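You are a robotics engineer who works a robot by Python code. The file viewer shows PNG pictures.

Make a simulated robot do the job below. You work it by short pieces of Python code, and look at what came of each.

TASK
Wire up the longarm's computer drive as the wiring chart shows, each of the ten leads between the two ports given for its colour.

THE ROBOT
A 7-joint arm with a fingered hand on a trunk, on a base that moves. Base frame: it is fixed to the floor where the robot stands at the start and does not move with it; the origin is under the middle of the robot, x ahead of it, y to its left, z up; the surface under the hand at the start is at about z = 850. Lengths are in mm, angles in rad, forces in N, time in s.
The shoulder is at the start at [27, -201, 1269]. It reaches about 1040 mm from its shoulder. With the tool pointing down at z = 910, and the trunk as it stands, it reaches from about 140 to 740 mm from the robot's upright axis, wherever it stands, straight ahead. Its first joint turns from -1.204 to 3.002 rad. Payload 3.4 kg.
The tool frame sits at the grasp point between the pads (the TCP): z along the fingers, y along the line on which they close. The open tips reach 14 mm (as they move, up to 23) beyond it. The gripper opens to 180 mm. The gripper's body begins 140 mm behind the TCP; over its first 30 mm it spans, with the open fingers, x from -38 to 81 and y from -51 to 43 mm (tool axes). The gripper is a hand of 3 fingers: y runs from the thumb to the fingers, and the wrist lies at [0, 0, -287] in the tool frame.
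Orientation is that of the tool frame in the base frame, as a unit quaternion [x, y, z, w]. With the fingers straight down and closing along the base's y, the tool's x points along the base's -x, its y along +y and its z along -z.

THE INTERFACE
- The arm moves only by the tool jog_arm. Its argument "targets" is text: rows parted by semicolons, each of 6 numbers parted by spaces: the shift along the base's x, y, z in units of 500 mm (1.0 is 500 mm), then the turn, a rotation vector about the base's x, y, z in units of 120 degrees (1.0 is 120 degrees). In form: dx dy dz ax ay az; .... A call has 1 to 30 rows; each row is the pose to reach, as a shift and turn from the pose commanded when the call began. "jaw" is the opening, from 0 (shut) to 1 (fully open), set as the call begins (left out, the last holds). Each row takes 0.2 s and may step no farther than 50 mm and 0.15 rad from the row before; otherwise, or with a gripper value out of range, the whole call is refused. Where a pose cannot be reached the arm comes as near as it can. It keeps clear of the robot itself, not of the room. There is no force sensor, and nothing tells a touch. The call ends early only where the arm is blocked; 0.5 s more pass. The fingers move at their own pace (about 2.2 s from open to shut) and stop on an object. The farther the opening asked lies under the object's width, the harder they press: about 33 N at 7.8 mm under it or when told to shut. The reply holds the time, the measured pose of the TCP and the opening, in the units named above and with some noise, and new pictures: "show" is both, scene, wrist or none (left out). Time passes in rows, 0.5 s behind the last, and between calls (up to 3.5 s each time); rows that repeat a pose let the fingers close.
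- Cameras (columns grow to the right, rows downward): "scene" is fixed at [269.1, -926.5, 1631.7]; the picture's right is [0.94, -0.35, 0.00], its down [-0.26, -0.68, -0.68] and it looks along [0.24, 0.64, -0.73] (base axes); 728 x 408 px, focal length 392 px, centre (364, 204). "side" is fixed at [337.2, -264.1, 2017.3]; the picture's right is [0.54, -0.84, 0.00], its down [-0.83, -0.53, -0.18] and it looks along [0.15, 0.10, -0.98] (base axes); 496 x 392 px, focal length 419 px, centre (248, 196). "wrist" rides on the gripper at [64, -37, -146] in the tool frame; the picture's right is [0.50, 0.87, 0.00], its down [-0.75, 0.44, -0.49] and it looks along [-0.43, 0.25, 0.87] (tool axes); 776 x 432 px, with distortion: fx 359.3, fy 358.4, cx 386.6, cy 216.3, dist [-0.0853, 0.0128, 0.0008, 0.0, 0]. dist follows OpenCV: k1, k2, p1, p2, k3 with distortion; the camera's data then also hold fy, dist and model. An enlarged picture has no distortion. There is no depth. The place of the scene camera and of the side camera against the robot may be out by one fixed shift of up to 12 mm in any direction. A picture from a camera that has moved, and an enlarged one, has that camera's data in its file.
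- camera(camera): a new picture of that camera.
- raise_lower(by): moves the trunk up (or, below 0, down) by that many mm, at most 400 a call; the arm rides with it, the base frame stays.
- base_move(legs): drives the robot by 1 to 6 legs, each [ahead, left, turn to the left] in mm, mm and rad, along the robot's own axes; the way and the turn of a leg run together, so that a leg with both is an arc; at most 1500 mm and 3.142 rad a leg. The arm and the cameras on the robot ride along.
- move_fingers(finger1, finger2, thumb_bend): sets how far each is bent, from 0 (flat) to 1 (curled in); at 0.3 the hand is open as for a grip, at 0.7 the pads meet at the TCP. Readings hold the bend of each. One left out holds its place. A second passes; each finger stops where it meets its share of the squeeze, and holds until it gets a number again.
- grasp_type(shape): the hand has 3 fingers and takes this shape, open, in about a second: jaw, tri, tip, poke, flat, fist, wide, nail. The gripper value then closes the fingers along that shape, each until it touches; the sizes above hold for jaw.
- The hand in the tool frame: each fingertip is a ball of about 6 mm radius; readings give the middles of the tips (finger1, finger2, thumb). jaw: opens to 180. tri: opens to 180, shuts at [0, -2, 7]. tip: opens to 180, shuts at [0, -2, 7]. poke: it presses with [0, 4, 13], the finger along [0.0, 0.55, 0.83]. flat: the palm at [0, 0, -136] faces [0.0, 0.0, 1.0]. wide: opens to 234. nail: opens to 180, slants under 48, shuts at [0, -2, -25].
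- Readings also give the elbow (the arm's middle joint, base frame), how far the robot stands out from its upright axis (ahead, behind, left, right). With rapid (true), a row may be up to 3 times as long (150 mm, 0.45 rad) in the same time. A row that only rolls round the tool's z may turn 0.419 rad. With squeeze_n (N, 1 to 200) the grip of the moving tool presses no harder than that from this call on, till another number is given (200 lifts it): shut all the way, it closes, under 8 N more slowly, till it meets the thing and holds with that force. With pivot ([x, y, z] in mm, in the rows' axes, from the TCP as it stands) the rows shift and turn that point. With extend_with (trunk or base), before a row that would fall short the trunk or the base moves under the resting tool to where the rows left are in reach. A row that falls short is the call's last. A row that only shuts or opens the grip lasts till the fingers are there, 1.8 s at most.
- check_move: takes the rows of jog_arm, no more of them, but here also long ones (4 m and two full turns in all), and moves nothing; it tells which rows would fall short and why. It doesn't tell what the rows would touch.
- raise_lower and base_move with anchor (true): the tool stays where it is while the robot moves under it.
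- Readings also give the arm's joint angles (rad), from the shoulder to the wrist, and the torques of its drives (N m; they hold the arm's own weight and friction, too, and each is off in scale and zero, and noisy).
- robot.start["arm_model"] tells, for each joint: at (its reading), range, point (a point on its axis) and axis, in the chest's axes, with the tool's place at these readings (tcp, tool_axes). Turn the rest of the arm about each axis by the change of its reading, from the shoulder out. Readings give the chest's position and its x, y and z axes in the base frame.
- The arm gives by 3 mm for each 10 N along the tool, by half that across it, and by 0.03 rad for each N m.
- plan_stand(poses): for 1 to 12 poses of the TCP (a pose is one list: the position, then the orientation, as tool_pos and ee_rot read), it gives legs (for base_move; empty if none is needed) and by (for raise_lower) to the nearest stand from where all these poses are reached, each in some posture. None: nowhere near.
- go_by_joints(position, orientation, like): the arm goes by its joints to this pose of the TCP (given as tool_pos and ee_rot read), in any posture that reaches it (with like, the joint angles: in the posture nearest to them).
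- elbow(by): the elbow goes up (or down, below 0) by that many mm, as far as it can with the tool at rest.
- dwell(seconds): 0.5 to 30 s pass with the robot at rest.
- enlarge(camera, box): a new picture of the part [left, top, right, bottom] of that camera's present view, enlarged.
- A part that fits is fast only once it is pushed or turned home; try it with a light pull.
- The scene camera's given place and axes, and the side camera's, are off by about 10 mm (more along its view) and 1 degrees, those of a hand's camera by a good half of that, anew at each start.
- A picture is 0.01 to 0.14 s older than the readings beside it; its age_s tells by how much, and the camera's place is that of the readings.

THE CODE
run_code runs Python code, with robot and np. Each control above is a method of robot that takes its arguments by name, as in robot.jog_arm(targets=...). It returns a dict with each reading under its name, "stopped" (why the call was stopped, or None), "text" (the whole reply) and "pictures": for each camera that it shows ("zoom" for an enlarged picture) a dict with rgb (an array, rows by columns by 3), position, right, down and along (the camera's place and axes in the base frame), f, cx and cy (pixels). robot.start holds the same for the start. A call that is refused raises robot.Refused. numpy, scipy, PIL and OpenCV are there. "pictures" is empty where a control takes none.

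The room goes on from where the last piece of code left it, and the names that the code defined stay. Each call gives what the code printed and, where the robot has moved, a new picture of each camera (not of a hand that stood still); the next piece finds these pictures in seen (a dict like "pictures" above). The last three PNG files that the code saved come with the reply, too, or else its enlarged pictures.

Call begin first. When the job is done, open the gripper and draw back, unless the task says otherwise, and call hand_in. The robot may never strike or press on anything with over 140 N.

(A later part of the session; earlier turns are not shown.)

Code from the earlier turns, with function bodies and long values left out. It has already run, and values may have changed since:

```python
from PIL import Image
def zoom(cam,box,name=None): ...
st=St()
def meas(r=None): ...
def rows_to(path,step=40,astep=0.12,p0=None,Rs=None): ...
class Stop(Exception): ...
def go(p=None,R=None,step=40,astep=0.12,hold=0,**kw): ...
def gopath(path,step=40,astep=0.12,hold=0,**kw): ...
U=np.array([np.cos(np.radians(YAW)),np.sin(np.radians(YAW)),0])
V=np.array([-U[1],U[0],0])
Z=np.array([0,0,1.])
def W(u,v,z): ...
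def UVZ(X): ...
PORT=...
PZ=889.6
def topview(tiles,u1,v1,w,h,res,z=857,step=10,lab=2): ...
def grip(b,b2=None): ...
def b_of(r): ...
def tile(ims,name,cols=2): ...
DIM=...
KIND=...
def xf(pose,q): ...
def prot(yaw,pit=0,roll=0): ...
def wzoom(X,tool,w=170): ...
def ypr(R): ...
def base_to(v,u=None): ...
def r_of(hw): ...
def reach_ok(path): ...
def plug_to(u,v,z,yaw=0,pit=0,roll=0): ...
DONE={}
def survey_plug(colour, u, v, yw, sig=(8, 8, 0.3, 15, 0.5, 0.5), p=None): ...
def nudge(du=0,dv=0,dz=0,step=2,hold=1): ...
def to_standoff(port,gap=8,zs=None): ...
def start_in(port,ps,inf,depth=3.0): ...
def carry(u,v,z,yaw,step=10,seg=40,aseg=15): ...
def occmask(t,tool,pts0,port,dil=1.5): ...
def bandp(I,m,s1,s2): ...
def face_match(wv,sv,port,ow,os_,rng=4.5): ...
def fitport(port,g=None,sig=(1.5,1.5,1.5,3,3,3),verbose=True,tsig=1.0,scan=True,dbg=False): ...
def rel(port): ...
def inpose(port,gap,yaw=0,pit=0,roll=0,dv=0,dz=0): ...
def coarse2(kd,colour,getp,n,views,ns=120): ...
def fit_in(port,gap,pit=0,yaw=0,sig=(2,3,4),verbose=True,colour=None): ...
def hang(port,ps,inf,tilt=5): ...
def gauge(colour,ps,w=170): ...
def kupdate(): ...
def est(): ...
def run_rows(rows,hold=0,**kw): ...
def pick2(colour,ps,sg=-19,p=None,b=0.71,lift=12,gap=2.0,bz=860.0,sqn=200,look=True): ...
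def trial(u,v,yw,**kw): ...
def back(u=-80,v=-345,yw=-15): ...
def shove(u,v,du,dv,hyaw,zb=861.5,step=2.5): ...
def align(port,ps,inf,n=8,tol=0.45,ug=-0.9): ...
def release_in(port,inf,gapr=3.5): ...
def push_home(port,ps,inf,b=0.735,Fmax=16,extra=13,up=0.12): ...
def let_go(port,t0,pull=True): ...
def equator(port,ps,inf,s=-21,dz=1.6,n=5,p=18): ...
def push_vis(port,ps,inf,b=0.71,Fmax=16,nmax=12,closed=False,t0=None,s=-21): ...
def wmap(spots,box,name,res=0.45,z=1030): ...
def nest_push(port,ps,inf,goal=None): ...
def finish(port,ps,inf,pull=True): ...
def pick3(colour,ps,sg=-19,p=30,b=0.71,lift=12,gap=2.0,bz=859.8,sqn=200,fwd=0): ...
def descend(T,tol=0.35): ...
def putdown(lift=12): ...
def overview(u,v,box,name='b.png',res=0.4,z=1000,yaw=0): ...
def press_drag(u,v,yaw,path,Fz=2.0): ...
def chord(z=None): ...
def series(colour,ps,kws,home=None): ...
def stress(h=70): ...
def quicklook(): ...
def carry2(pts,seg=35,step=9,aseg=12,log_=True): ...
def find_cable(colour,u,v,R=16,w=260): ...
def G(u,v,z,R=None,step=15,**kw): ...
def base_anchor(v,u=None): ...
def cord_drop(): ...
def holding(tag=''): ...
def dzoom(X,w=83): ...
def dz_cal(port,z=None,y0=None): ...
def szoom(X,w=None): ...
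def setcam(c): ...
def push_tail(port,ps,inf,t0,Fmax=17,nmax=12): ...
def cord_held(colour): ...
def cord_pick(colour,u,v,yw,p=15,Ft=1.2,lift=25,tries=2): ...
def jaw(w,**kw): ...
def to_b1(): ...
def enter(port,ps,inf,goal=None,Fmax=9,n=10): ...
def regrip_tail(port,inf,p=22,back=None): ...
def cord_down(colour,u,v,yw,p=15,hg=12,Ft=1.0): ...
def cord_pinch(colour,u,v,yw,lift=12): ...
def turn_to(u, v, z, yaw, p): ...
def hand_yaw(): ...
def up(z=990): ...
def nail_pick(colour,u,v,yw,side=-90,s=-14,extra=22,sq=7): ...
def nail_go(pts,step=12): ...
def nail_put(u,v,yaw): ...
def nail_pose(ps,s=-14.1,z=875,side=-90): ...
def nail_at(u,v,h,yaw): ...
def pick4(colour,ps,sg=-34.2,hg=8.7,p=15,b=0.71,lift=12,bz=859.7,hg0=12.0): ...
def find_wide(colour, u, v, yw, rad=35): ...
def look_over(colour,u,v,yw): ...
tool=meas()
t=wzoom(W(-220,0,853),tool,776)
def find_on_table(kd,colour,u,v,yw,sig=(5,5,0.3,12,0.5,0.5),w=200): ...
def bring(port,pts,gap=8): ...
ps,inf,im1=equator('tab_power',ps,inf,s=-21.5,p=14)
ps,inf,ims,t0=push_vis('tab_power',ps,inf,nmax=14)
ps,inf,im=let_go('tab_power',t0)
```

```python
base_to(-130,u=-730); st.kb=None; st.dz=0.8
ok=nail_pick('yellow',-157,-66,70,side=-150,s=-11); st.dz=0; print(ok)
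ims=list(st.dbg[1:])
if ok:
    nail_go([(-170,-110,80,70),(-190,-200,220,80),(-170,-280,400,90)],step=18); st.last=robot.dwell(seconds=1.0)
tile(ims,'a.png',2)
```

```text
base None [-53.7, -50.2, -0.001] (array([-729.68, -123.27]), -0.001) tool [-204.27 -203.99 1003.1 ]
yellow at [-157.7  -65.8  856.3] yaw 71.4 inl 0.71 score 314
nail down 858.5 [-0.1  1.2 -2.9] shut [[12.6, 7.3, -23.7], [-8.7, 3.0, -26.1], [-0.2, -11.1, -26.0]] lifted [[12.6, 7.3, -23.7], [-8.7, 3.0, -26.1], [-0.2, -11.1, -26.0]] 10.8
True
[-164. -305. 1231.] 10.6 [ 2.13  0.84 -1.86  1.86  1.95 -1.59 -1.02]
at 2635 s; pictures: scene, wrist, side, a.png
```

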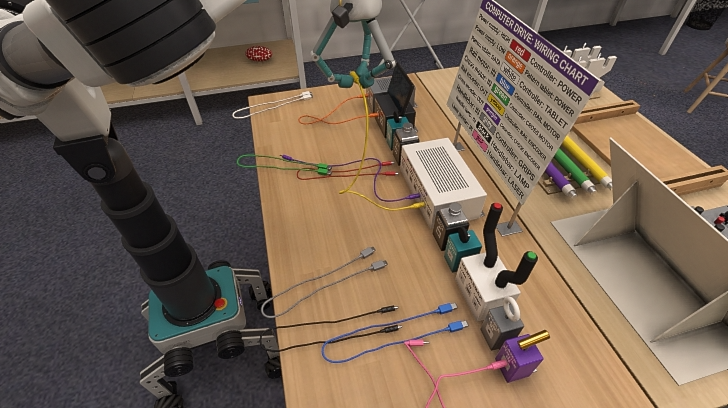

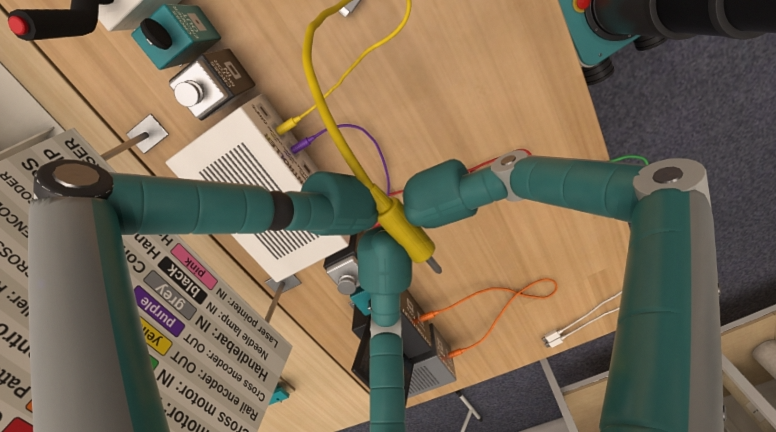

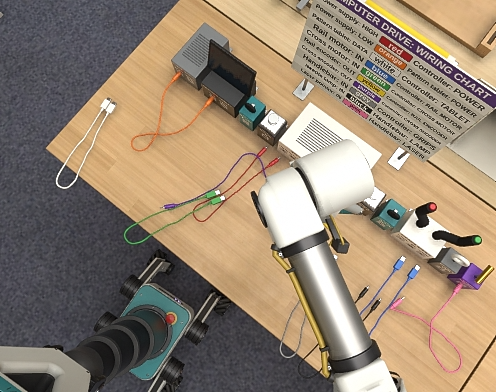

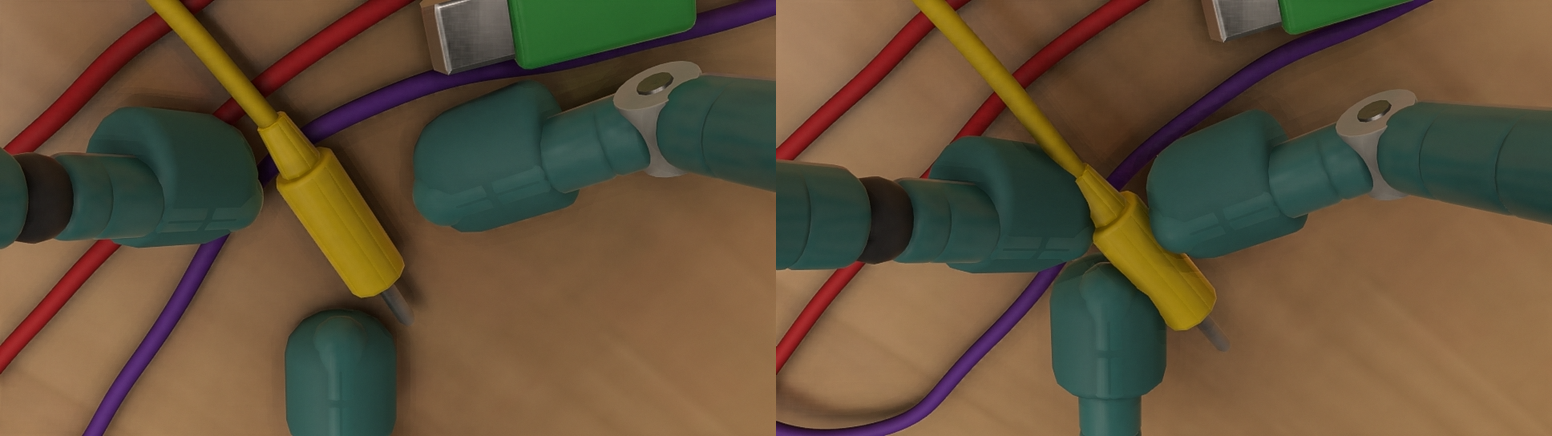

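```python
nail_go([(-270,-300,300,100),(-310,-240,170,80),(-270,-200,70,40),(-175,-190,20,10)],step=15); nail_put(-170,-190,10)
up(); st.last=robot.grasp_type(shape='wide')
turn_to(-200,-130,1020,0,10)
def look_map(u,v,box,res=0.4):
    tool=meas(); t=wzoom(W(u,v,853),tool,776); u1,u0,v1,v0=box
    Image.fromarray(topview([t],u1,v1,v1-v0,u1-u0,res,855,step=20,lab=2)).save('b.png')
look_map(-200,-130,(20,-400,60,-380))
```

```text
[-183. -209.  850.] 10.6 [ 1.44  0.61 -2.02  1.8   1.31 -1.1   0.68]
at 2658 s; pictures: scene, wrist, side, b.png
```

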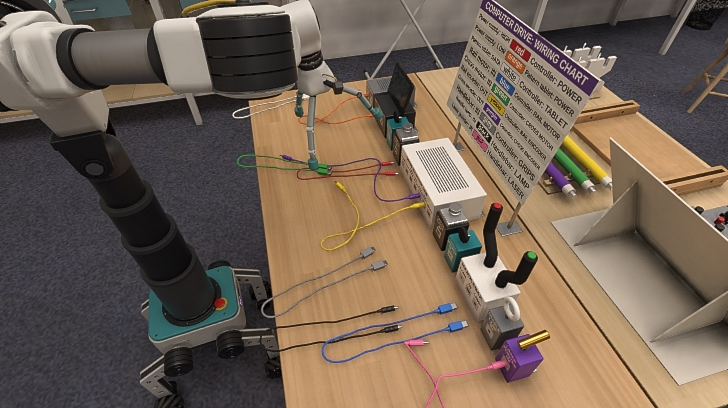

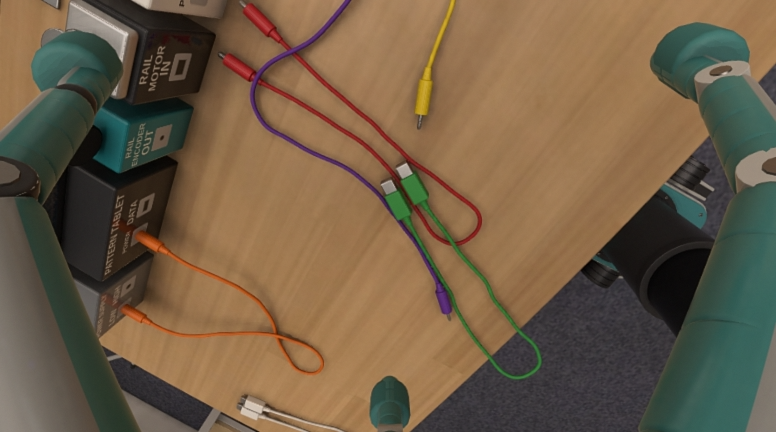

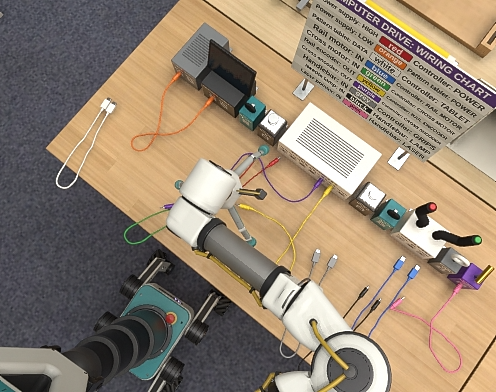

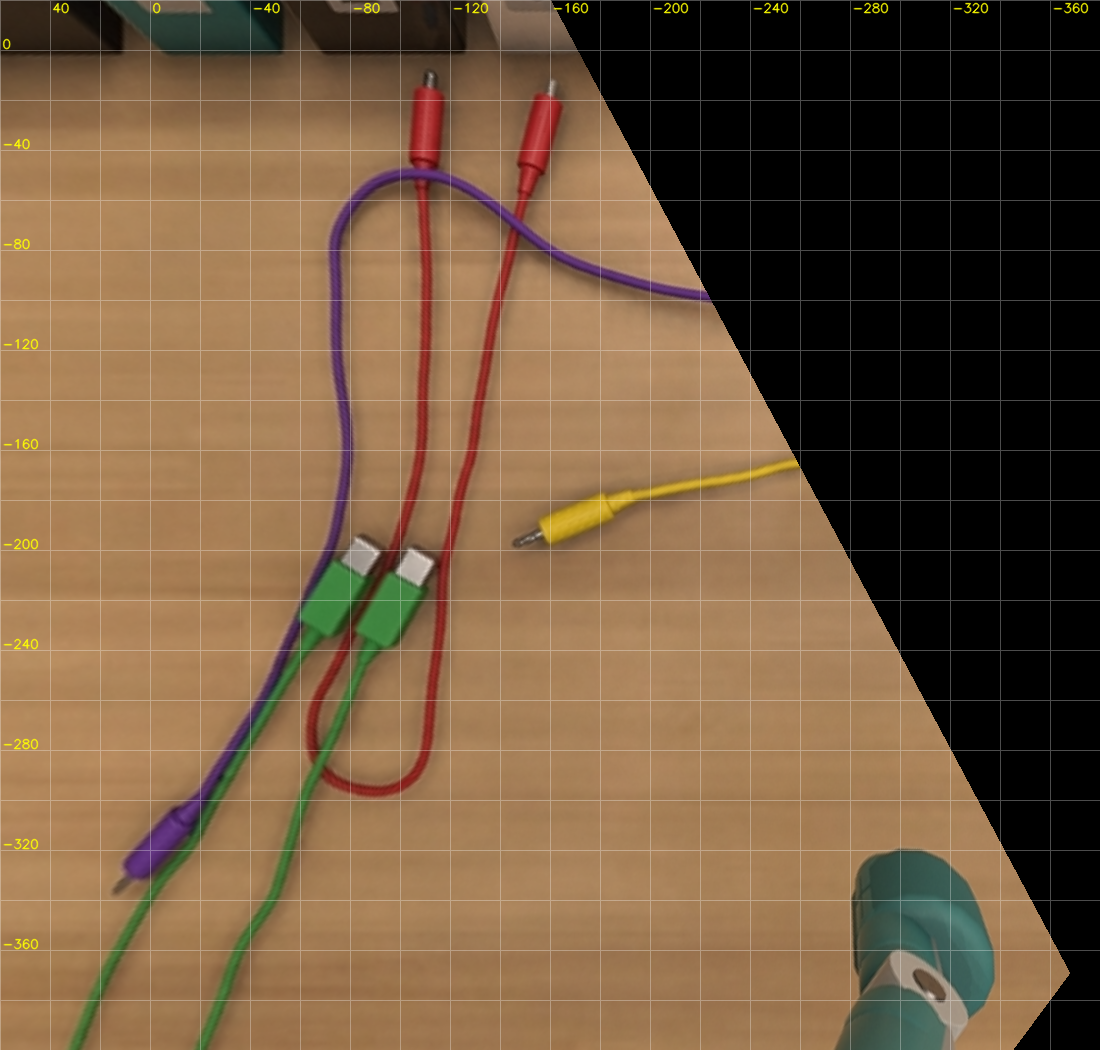

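```python
ok=nail_pick('purple',-328,8,-220,side=210,s=-13); print(ok)
ims=list(st.dbg[1:])
if ok:
    nail_go([(-320,0,70,-220)],step=10); ims.append(zoom('wrist',[180,40,640,380]))
tile(ims,'a.png',2)
```

```text
purple at [-326.8    3.5  856.6] yaw 137.1 inl 0.76 score 340
nail down 859.6 [ 0.2  0.5 -2. ] shut [[12.2, 6.6, -24.8], [-9.0, 3.9, -25.6], [0.5, -10.1, -27.7]] lifted [[12.2, 7.3, -25.4], [-9.0, 3.9, -25.6], [0.5, -10.1, -27.7]] 12.6
True
[-305.  -18.  903.] 12.6 [ 1.53  0.26 -2.02  1.97  1.33 -1.16 -1.1 ]
at 2681 s; pictures: scene, wrist, side, a.png
```

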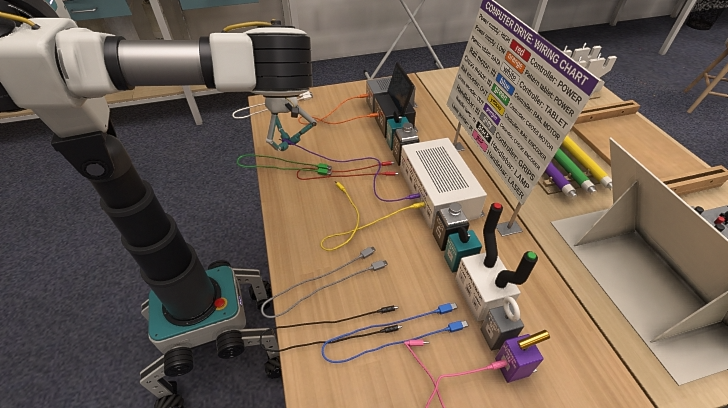

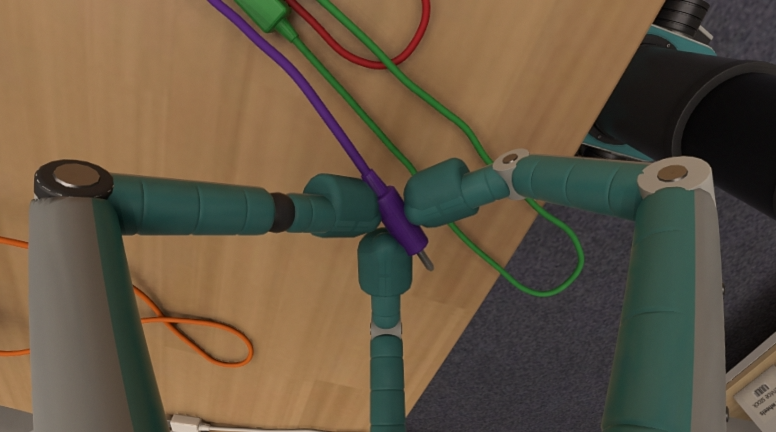

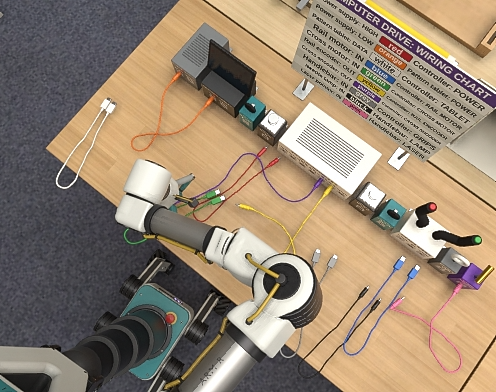

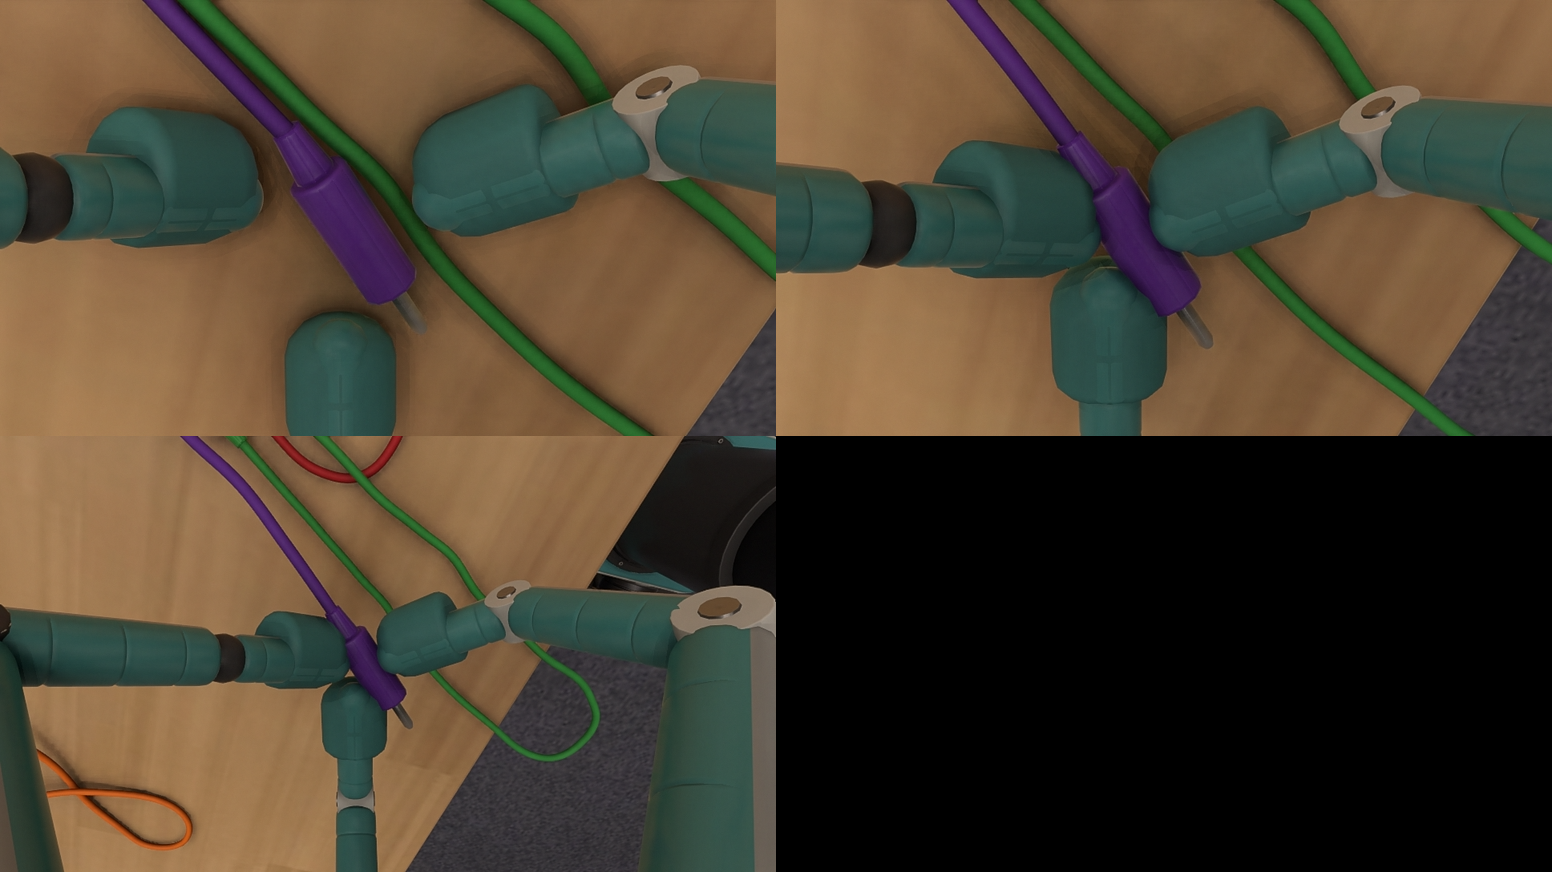

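```python
nail_go([(-230,-130,290,-260),(-200,-280,380,-310),(-280,-350,260,-370),(-285,-440,100,-420),(-237,-487,22,-440)],step=18)
def rail_fit(rail,u,v,h,yaw):
    st.dz=h+0.5; g=UVZ(xf((W(u,v,856),prot(yaw)),[0,0,0]))
    try: ps,im=find_on_table(KIND[st.colour],st.colour,u,v,yaw,sig=(4,4,2,6,6,.5))
    finally: st.dz=0
    return ps,im
ps,im=rail_fit('grey',-237,-487,22,-440)
tool=meas(); t=wzoom(W(-240,-470,853),tool,420)
Image.fromarray(topview([t],-160,-400,150,160,0.2,852.4,step=10,lab=2)).save('b.png'); tile([im],'a.png',1)
```

```text
NOT IN REACH: would fall short: row 9, 10 (row 9: joint 3, 7 at its end (1 is at the shoulder); short by 26.0 mm and 1.658 rad; another posture of the arm reaches the last pose; with extend_with the robot looks for a place from which the rows are in reach)
fingertips at the last pose, as now bent (base frame): [[
Traceback (most recent call last):
  File "code218", line 1, in <module>
    nail_go([(-230,-130,290,-260),(-200,-280,380,-310),(-280,-350,260,-370),(-285,-440,100,-420),(-237,-487,22,-440)],step=18)
    ~~~~~~~^^^^^^^^^^^^^^^^^^^^^^^^^^^^^^^^^^^^^^^^^^^^^^^^^^^^^^^^^^^^^^^^^^^^^^^^^^^^^^^^^^^^^^^^^^^^^^^^^^^^^^^^^^^^^^^^^^^
  File "code199", line 31, in nail_go
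    safego([nail_at(*q) for q in pts],step=step,astep=0.08); print(UVZ(meas()[0]).round(0),st.last['width'],np.round(st.last['joint angles'],2))
    ~~~~~~^^^^^^^^^^^^^^^^^^^^^^^^^^^^^^^^^^^^^^^^^^^^^^^^^
  File "code41", line 8, in safego
    rows=rows_to(path,150,0.45); reach_ok(rows[:30]); r=gopath(path,**kw)
                                 ~~~~~~~~^^^^^^^^^^^
  File "code41", line 6, in reach_ok
    if not t.startswith('every'): print('NOT IN REACH:',t[:300]); raise Stop('reach')
                                                                  ^^^^^^^^^^^^^^^^^^^
Stop: reach
at 2681 s; pictures: scene, wrist, side
```

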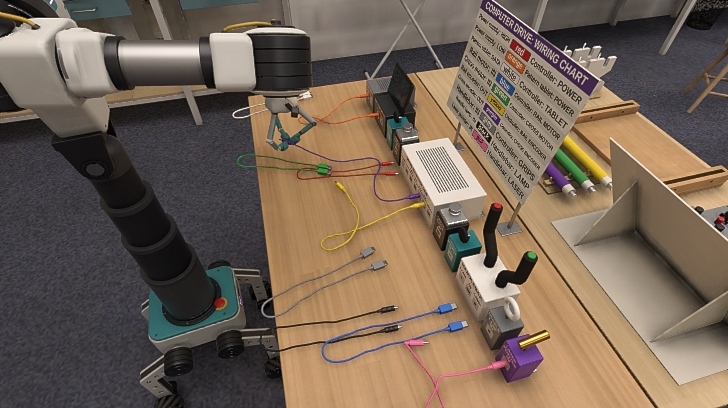

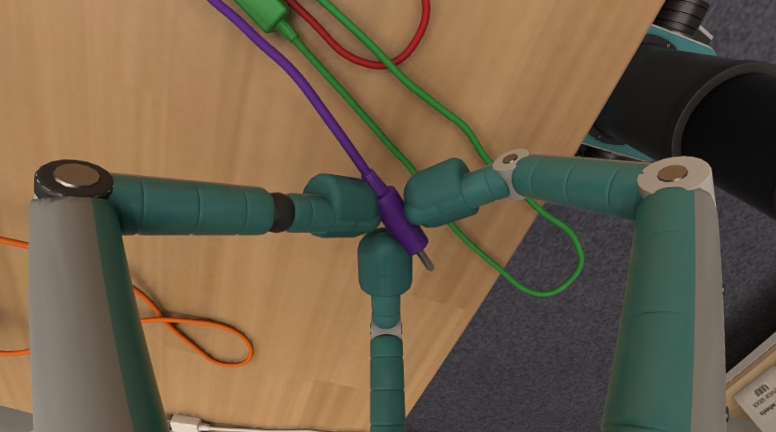

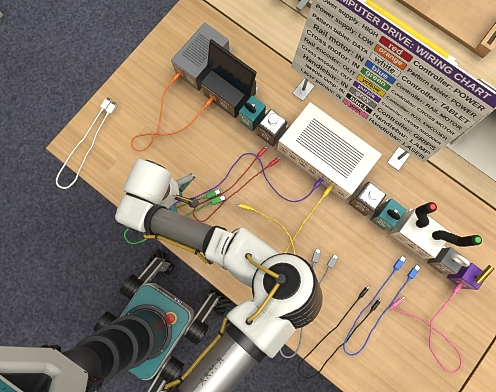

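```python
def safego(path,**kw):
    path=list(path); r=None
    while path:
        n=0; tot=0; R=st.R
        for q,Q in path:
            Q=R if Q is None else Q; tot+=(Q*R.inv()).magnitude(); R=Q
            if tot>2.6 and n: break
            n+=1
        part,path=path[:n],path[n:]
        reach_ok(rows_to(part,150,0.45)[:30]); r=gopath(part,**kw)
        if r['stopped']: print('stopped',r['stopped']); raise Stop('stopped')
        if r['elbow'][2]<1080: print('elbow low',r['elbow']); raise Stop('elbow')
    return r
nail_go([(-230,-130,290,-260),(-200,-280,380,-310),(-280,-350,260,-370),(-285,-440,100,-420),(-237,-487,22,-440)],step=18)
def held_fit(u,v,h,yaw):
    st.dz=h+0.5
    try: return find_on_table(KIND[st.colour],st.colour,u,v,yaw,sig=(4,4,2,6,6,.5))
    finally: st.dz=0
ps,im=held_fit(-237,-487,22,-440)
tool=meas(); t=wzoom(W(-240,-470,853),tool,420)
Image.fromarray(topview([t],-160,-400,150,160,0.2,852.4,step=10,lab=2)).save('b.png'); tile([im],'a.png',1)
```

```text
[-243. -488.  854.] 12.0 [ 1.52  1.22 -2.13  1.95  1.3  -1.04  1.78]
purple at [-234.8 -501.8  879.5] yaw -80.1 inl 0.48 score 239
at 2696 s; pictures: scene, wrist, side, b.png, a.png
```

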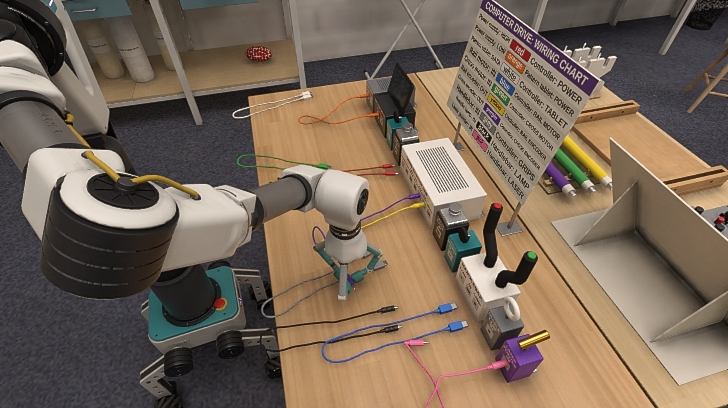

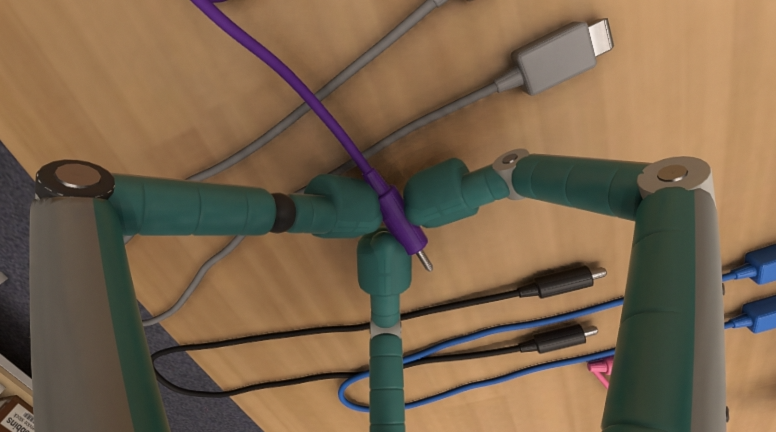

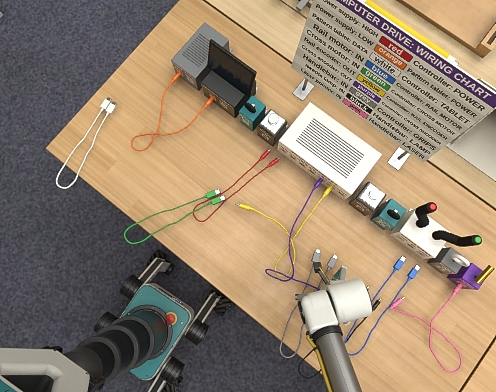

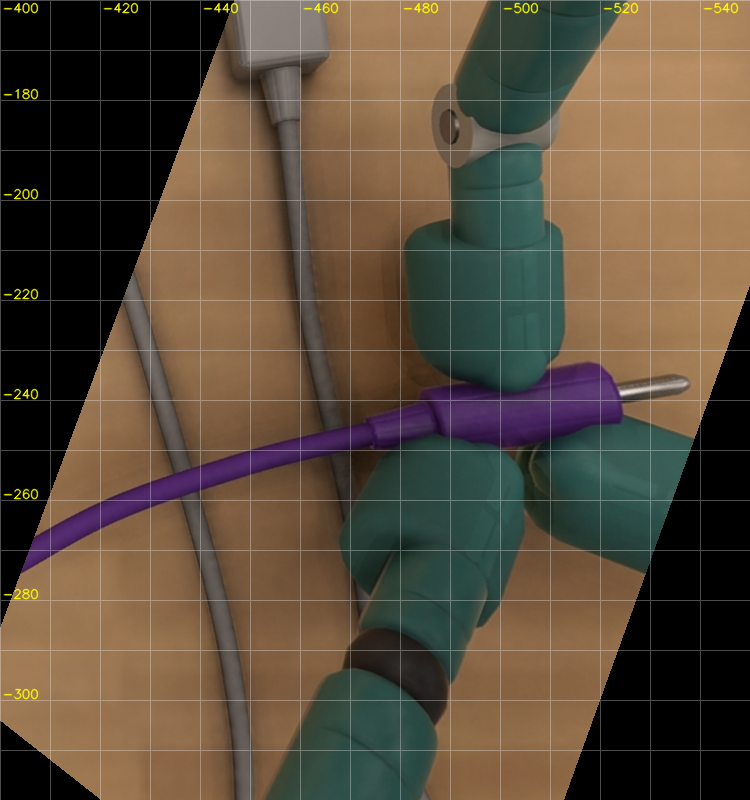

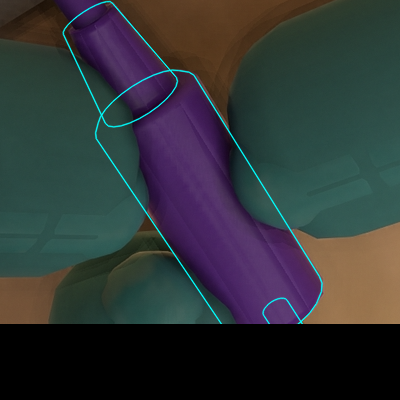

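```python
def put_rel(du,dv,h=5.0):
    T=est()+U*du+V*dv; T[2]=858.5-25+h
    for dz in (9,4,1.5,0): go(st.p+T+Z*dz-est(),step=3)
    w=min(46,2*DIM[KIND[st.colour]]['hw']+18); jaw(w); jaw(w); go(st.p+Z*40,step=10)
put_rel(-3,18.5)
up(); to_b1(); turn_to(-245,-450,960,-80,10)
st.dz=0.5
ps,top=survey_plug('purple',-238,-485,-80,p=10); tile([top],'a.png',1)
```

```text
[[38.2, 22.1, 8.7], [-37.9, 21.7, 8.3], [0.4, 53.5, -38.3]]
purple at [-233.7 -524.5  856.4] yaw -61.2 inl 0.76 score 269
  blocked area left/right mm2 [0.0, 0.0]
at 2719 s; pictures: scene, wrist, side, a.png
```

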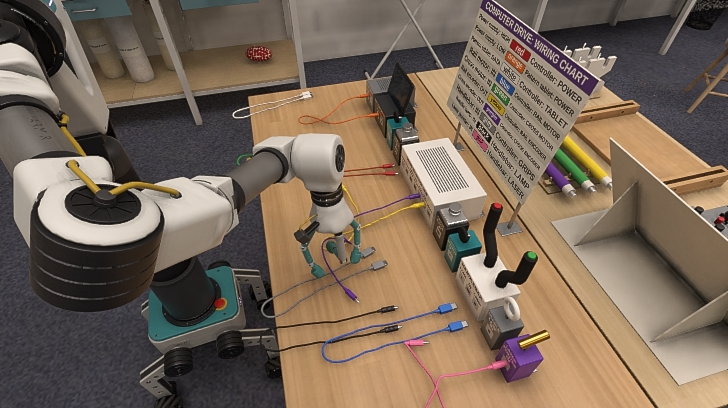

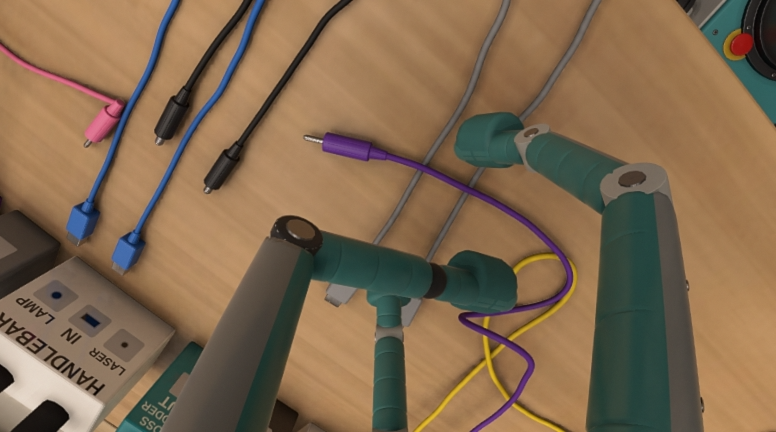

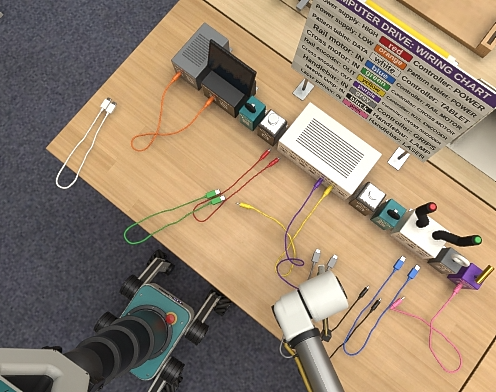

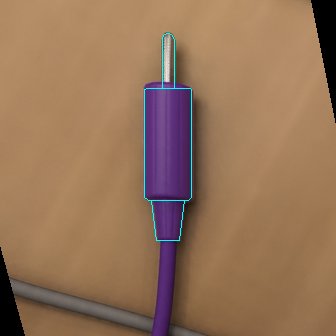

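```python
st.dz=0; st.usescene=False
def try_tail(colour,ps,n=3,**kw):
    for k in range(n):
        ps2,ims=pick4(colour,ps,**kw)
        if ps2 is not None and st.frac>0.7: return ps2,ims
        q=UVZ(st.pk[0]); u,v,yw=look_over(colour,q[0],q[1],ypr(st.pk[1])[0])
        ps,top=survey_plug(colour,u,v,yw,sig=(4,4,.3,8,.5,.5),p=15)
        if max(st.blk)>25: break
    return None,[top]
ps2,ims=try_tail('purple',ps,n=2,bz=859.4,sg=-34.5)
tile(ims[-1:]+st.dbg,'a.png',2)
```

```text
purple at [-234.4 -524.   855.4] yaw -61.6 inl 0.71 score 348
err [ 0.4 -1.  -0.4] bz 859.0 F [-0.3  0.1  0.7] closed [[3.7, 0.9, 6.6], [-6.3, -0.3, 6.1]] lifted [[5.6, 2.0, 6.7], [-4.7, 0.7, 5.5]]
plug [-233.9 -528.4  866. ] ypr [-64.9  -0.7   0. ] inl 0.92 balls [-34.6  -6.6   6.1] [-34.3   3.7   7.7]
frac 0.92 relyaw -3.4
at 2735 s; pictures: scene, wrist, side, a.png
```

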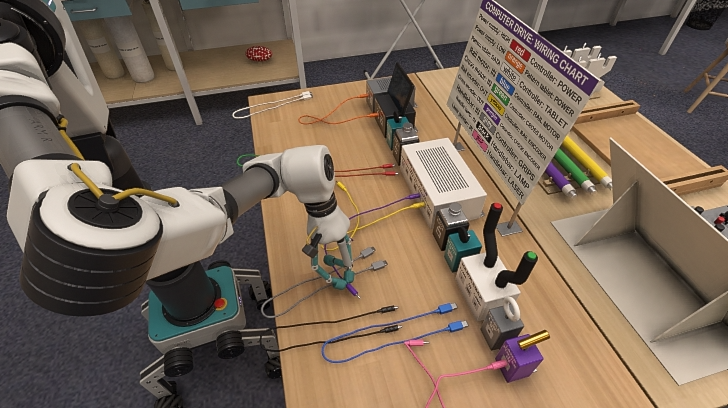

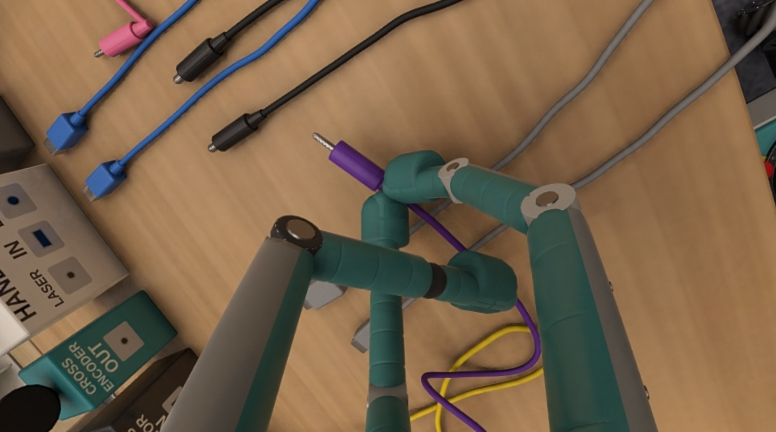

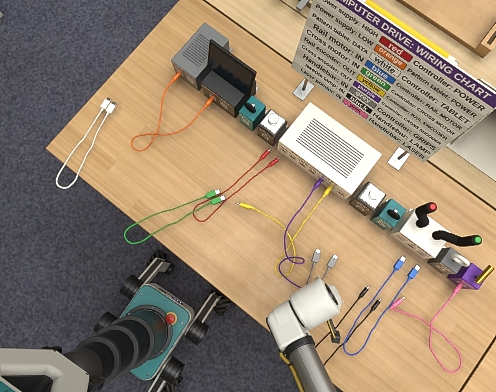

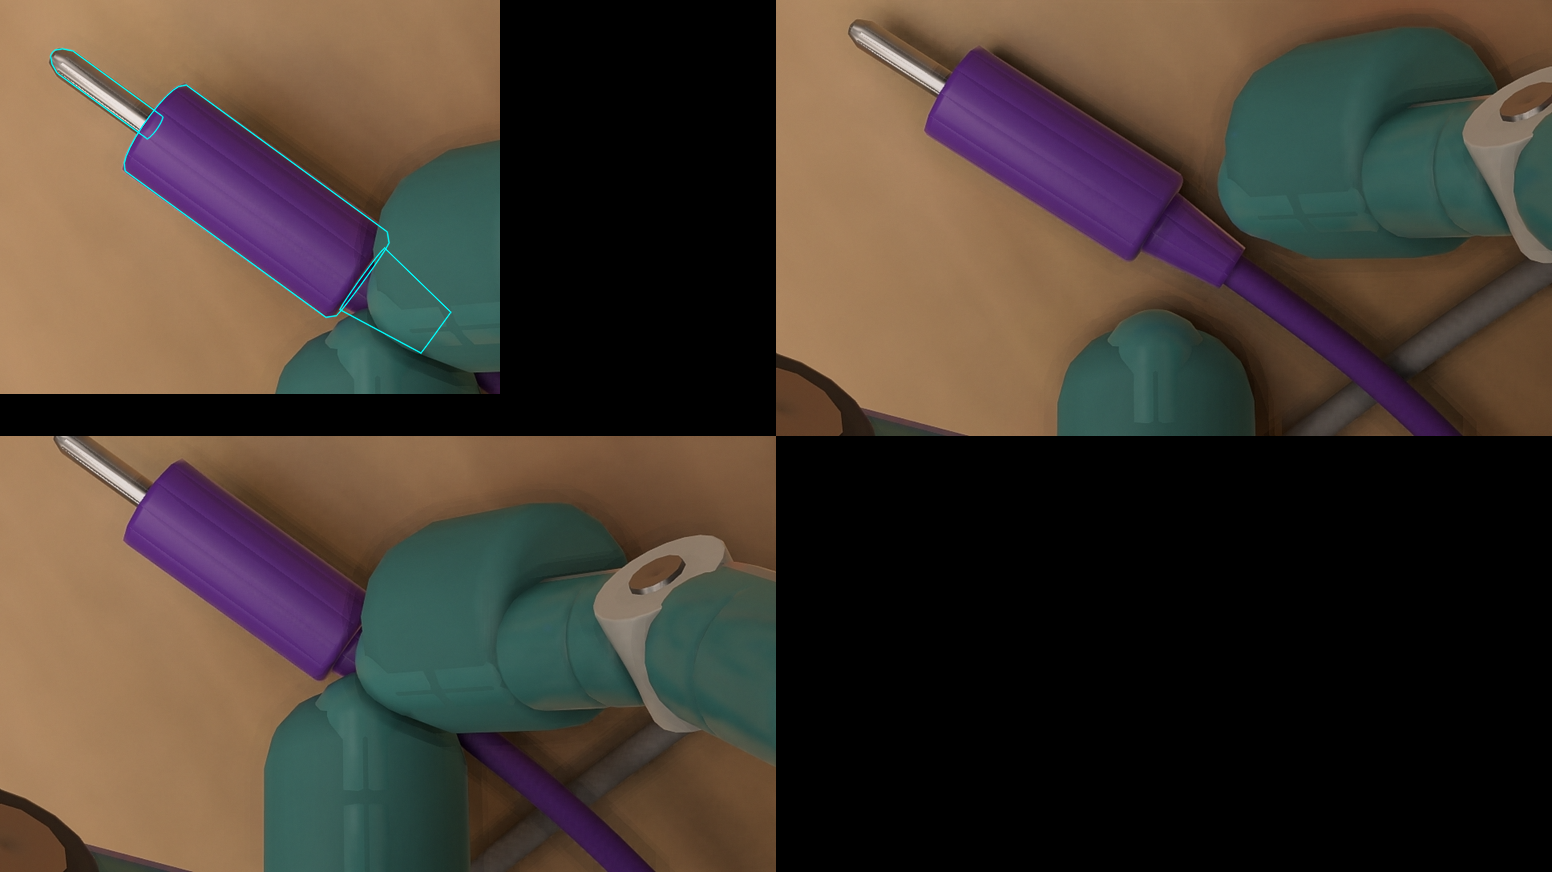

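```python
st.usescene=True
ps,inf,ims=bring('crossenc',[(-190,-520,895,-50),(-120,-505,897,-25)])
ps,inf,ims2,t0=enter('crossenc',ps,inf,goal=6.3,Fmax=8)
tile(ims+ims2[-1:],'a.png',1)
```

```text
relyaw [-3.4, -1.4, -0.5, 0.6, 0.6, 0.7]
plug [ -46.4 -504.5  886.2] ypr [ 0.5 -5.7  0.5] inl 0.84 balls [-34.4  -5.4   4.9] [-34.9   5.2   5.7]
tip [ -5.2 -13.3   0.3] root [-18.9 -13.4   0.1] ypr [0.4 1.2 0.4] inl 0.85 ncc 0.72 dt [ 0.6 -0.9 -0.1] [0.1 0.2] balls [-35.2  -6.4   6. ] [-34.8   5.1   6.2]
tip [-3.   1.1 -1.9] root [-16.6   0.4  -1.8] ypr [ 2.8 -0.3  0.3] inl 0.86 ncc 0.86 dt [ 1.3 -0.1  0. ] [0.1 0.2] balls [-35.4  -6.    5. ] [-34.5   5.5   5.2]
tip [-2.9 -0.6 -0.6] root [-16.6  -1.3  -0.5] ypr [ 3.  -0.6  0.3] inl 0.86 ncc 0.84 dt [ 1.2 -0.1 -0.1] [0.1 0.2] balls [-35.5  -5.9   5. ] [-34.6   5.5   5.3]
tip [-1.4 -0.2  0.7] root [-15.1  -0.8   0.7] ypr [2.7 0.  0.3] inl 0.84 ncc 0.82 dt [ 1.1  0.  -0.1] [0.1 0.2] balls [-35.6  -6.2   5.6] [-34.8   5.3   5.8]
tip [-1.4 -0.3  1. ] root [-15.1  -1.    1. ] ypr [2.7 0.  0.3] inl 0.84 ncc 0.83 dt [ 1.  -0.1  0.1] [0.1 0.2] balls [-35.6  -6.2   5.6] [-34.8   5.3   5.9]
tip [-0.4  0.3 -0.3] root [-14.1  -0.4  -0.4] ypr [2.6 0.3 0.3] inl 0.85 ncc 0.83 dt [ 1.8 -0.7  0.5] [0.1 0.2] balls [-35.6  -6.3   5.8] [-34.8   5.2   6. ]
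tip [1.4 0.1 0.4] root [-12.3  -0.5   0.1] ypr [2.5 1.2 0.4] inl 0.98 ncc 0.82 dt [ 0.3 -0.3  0. ] [0.1 0.2] balls [-35.6  -6.4   6.3] [-34.8   5.    6.5]
     F [ 0.2 -0.3 -0.1] [[6.6, 2.6, 6.7], [-4.9, 2.4, 6.7]]
gap 10.9 depth 2.8 yaw 1.2 pit 1.0 roll 0.0 off [0.1 0.2] inl 0.98 ncc 0.83 score 575 dt [ 0.7 -0.7  0.2] balls [-36.   -5.6   6. ] [-34.6   4.9   6.8]
     F [ 0.9 -0.   1. ] [[5.6, 3.6, 6.9], [-4.9, 2.4, 6.7]]
gap 9.9 depth 3.8 yaw -0.6 pit 0.1 roll 0.0 off [0.1 0.2] inl 0.98 ncc 0.83 score 576 dt [ 0.7 -0.6  0.2] balls [-35.2  -5.9   6.6] [-35.3   5.7   6.1]
     F [ 1.8 -0.4  2.1] [[4.8, 1.2, 6.2], [-6.8, 1.5, 6.8]]
gap 9.3 depth 4.4 yaw -0.4 pit 1.7 roll 0.0 off [0.1 0.1] inl 0.98 ncc 0.80 score 563 dt [ 3.1 -0.2  1.2] balls [-34.9  -6.2   6.2] [-34.9   5.6   6.6]
     F [ 5.2 -0.6 -0.6] [[5.0, 1.5, 7.0], [-6.8, 1.5, 6.8]]
gap 6.9 depth 6.8 yaw 0.8 pit 0.7 roll 0.0 off [0.1 0.2] inl 0.99 ncc 0.82 score 578 dt [ 0.7 -0.5  1.5] balls [-35.3  -6.6   6.9] [-35.8   4.8   7.2]
     F [ 1.3 -0.3  0.4] [[6.6, 3.1, 5.6], [-4.7, 3.8, 5.3]]
at 2757 s; pictures: scene, wrist, side, a.png
```

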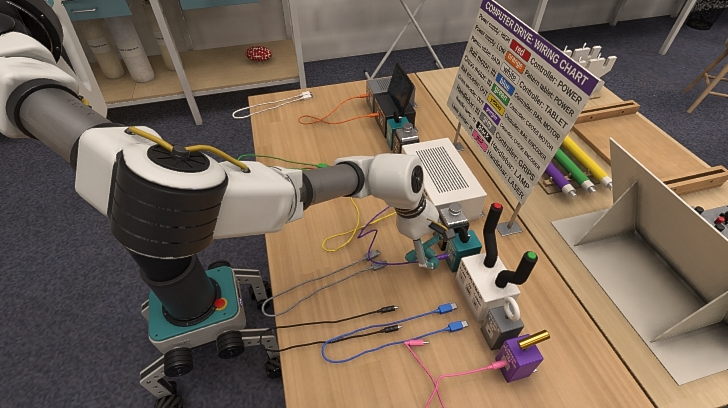

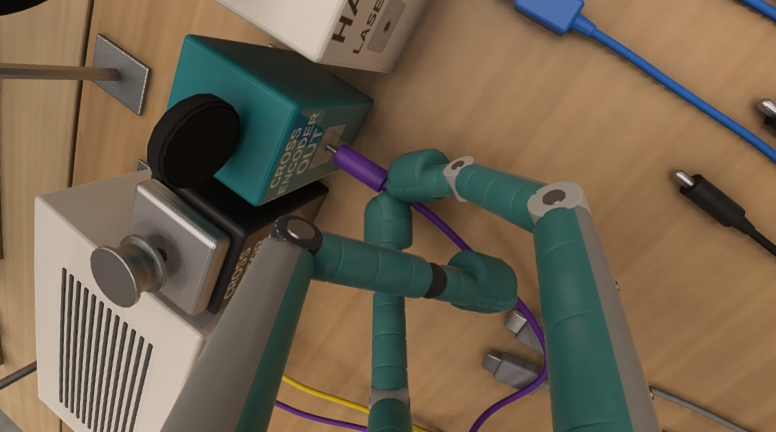

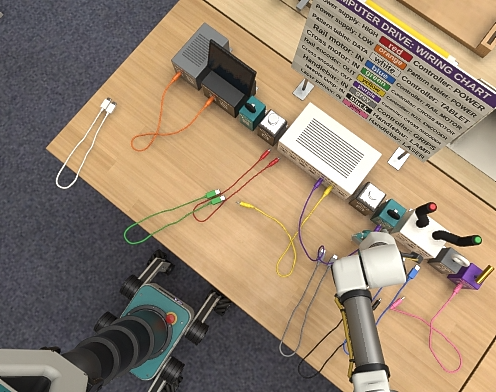

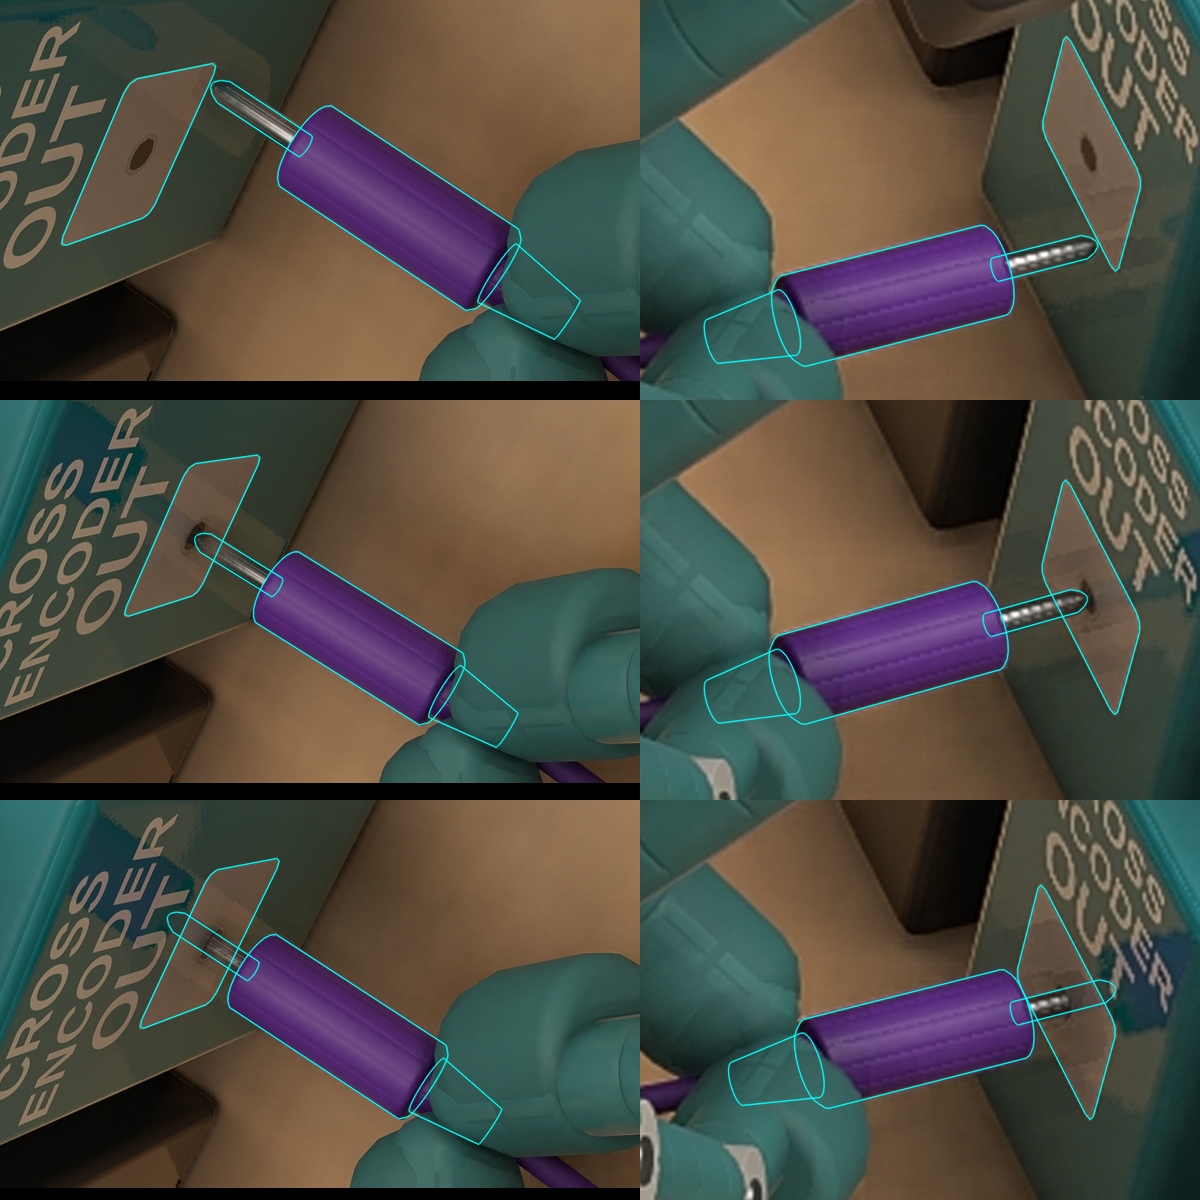

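```python
def finish_tail(port,inf):
    ps,inf,ims0,t0=regrip_tail(port,inf,p=20)
    ps,inf,ims=push_tail(port,ps,inf,t0)
    if inf['gap']>0.6: tile(ims[-2:],'a.png',1); st.inf,st.t0=inf,t0; raise Stop('not home')
    ps,inf,im=let_go(port,t0); DONE[port]=st.colour; go(st.p+Z*40-U*30,step=15); return im
def settle(n=2):
    for k in range(n):
        e=st.p-est()
        if k==0: st.tgt=st.p.copy()
        e=st.tgt-est()
        if np.linalg.norm(e)>2.5: go(st.p+e*0.85,step=6,hold=1)
def to_standoff(port,gap=8,zs=None):
    d=DIM[KIND[st.colour]]; v0=PORT[port]
    p,R=plug_to(-d['ml']-gap-10,v0,PZ,0); go(st.p+p-est(),R,step=6,astep=0.04,hold=2)
    p,R=plug_to(-d['ml']-gap,v0,PZ,0); go(st.p+p-est(),R,step=4,astep=0.04,hold=2); holding('standoff')
    ps,inf,im=fitport(port); return ps,inf,im
im=finish_tail('crossenc',inf)
tile([im],'a.png',1); print(st.last['joint angles'])
```

```text
gap 7.1 depth 6.6 yaw 1.7 pit 3.3 roll -0.0 off [-0. -0.] inl 0.89 ncc 0.86 score 701 dt [ 0.8 -0.7  0.3] balls [-42.7 -13.6   6.2] [-41.3  17.7   6.8]
gap 7.1 depth 6.6 yaw 1.7 pit 3.4 roll -0.0 off [-0.  0.] inl 0.89 ncc 0.80 score 707 dt [ 0.6 -0.8  0.1] balls [-41.  -15.2   2.3] [-41.1  16.2   3.1]
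gap 7.1 depth 6.6 yaw 1.5 pit 3.7 roll 0.0 off [-0.  0.] inl 0.90 ncc 0.77 score 711 dt [ 1.3 -0.7  0.5] balls [-39.7 -15.8   1. ] [-39.8  15.6   1.8]
gap 7.1 depth 6.6 yaw 1.5 pit 3.7 roll -0.0 off [-0.  0.] inl 0.90 ncc 0.77 score 711 dt [1.  0.1 0.5] balls [-39.8 -15.4   0.1] [-39.9  16.    0.9]
  residual [-0.4  0.5 -0.3]
  closed [[6.7, 1.2, 6.8], [-6.0, 1.0, 7.5]] [ 4.6 -0.7  1.2]
gap 6.5 depth 7.2 yaw 1.4 pit 4.9 roll 0.0 off [-0. -0.] inl 0.98 ncc 0.75 score 633 dt [0.7 0.1 0.2] balls [-35.7  -7.2   2.5] [-35.4   5.5   2.1]
gap 6.5 depth 7.2 yaw 1.5 pit 4.5 roll 0.0 off [-0. -0.] inl 0.97 ncc 0.75 score 628 dt [ 0.6 -0.1  0.3] balls [-35.6  -7.1   2.2] [-35.3   5.6   1.8]
     F [ 6.8 -0.2 -0.9] [[6.7, 1.2, 6.8], [-6.0, 1.0, 7.5]]
gap 6.2 depth 7.5 yaw 1.3 pit 3.2 roll 0.0 off [-0.1  0.1] inl 0.98 ncc 0.76 score 633 dt [ 0.7 -0.1  0.3] balls [-35.3  -7.1   2.3] [-35.1   5.6   1.9]
     F [ 6.8 -0.3  0.8] [[6.7, 1.2, 6.8], [-6.0, 1.0, 7.5]]
gap 5.3 depth 8.4 yaw 0.1 pit 2.2 roll 0.0 off [0.  0.1] inl 0.97 ncc 0.77 score 631 dt [ 2.2 -0.2  0.3] balls [-35.6  -7.3   1.3] [-34.8   5.8   1.4]
     F [6.8 0.3 1.3] [[7.1, 2.1, 6.9], [-6.0, 1.0, 7.5]]
gap 4.8 depth 8.9 yaw -0.6 pit 2.3 roll -0.0 off [0.1 0. ] inl 0.98 ncc 0.77 score 627 dt [ 0.1 -1.   0.9] balls [-35.   -7.4   2.1] [-35.    5.6   2.7]
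     F [ 9.3 -0.   0.1] [[7.1, 2.1, 6.9], [-5.9, 1.5, 6.8]]
gap 4.6 depth 9.1 yaw -1.7 pit 0.3 roll 0.0 off [0.2 0.2] inl 0.98 ncc 0.79 score 624 dt [0.9 0.  0.3] balls [-33.3  -7.1   1.5] [-33.8   7.    2.1]
     F [ 8.9 -0.2  1.1] [[6.7, 2.2, 6.1], [-7.4, 1.7, 5.9]]
gap 4.0 depth 9.7 yaw -0.0 pit 0.3 roll 0.0 off [0.1 0.2] inl 0.99 ncc 0.77 score 621 dt [0.3 0.2 0.2] balls [-32.7  -7.1   1.6] [-33.3   6.2   1.7]
     F [11.6 -0.6  0.2] [[6.7, 2.2, 6.1], [-6.6, 2.4, 6.2]]
gap 3.9 depth 9.8 yaw 0.9 pit 3.2 roll -0.0 off [-0.1 -0. ] inl 0.98 ncc 0.75 score 494 dt [ 1.3 -1.   0.4] balls [-30.6  -5.5   4.6] [-31.2   5.5   5.6]
     F [16.9 -0.1 -4.4] [[5.2, 1.9, 6.9], [-5.9, 2.0, 6.0]]
gap 3.9 depth 9.8 yaw 0.7 pit 3.8 roll -0.0 off [-0.1  0. ] inl 0.99 ncc 0.76 score 499 dt [ 1.5 -0.4  0.6] balls [-30.   -5.5   5.5] [-30.6   5.6   6.5]
     F [17.3  0.3 -2.8] [[5.2, 1.9, 6.9], [-5.9, 2.0, 6.0]]
Traceback (most recent call last):
  File "code225", line 17, in <module>
    im=finish_tail('crossenc',inf)
  File "code225", line 4, in finish_tail
    if inf['gap']>0.6: tile(ims[-2:],'a.png',1); st.inf,st.t0=inf,t0; raise Stop('not home')
                                                                      ^^^^^^^^^^^^^^^^^^^^^^
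Stop: not home
at 2775 s; pictures: scene, wrist, side, a.png
```

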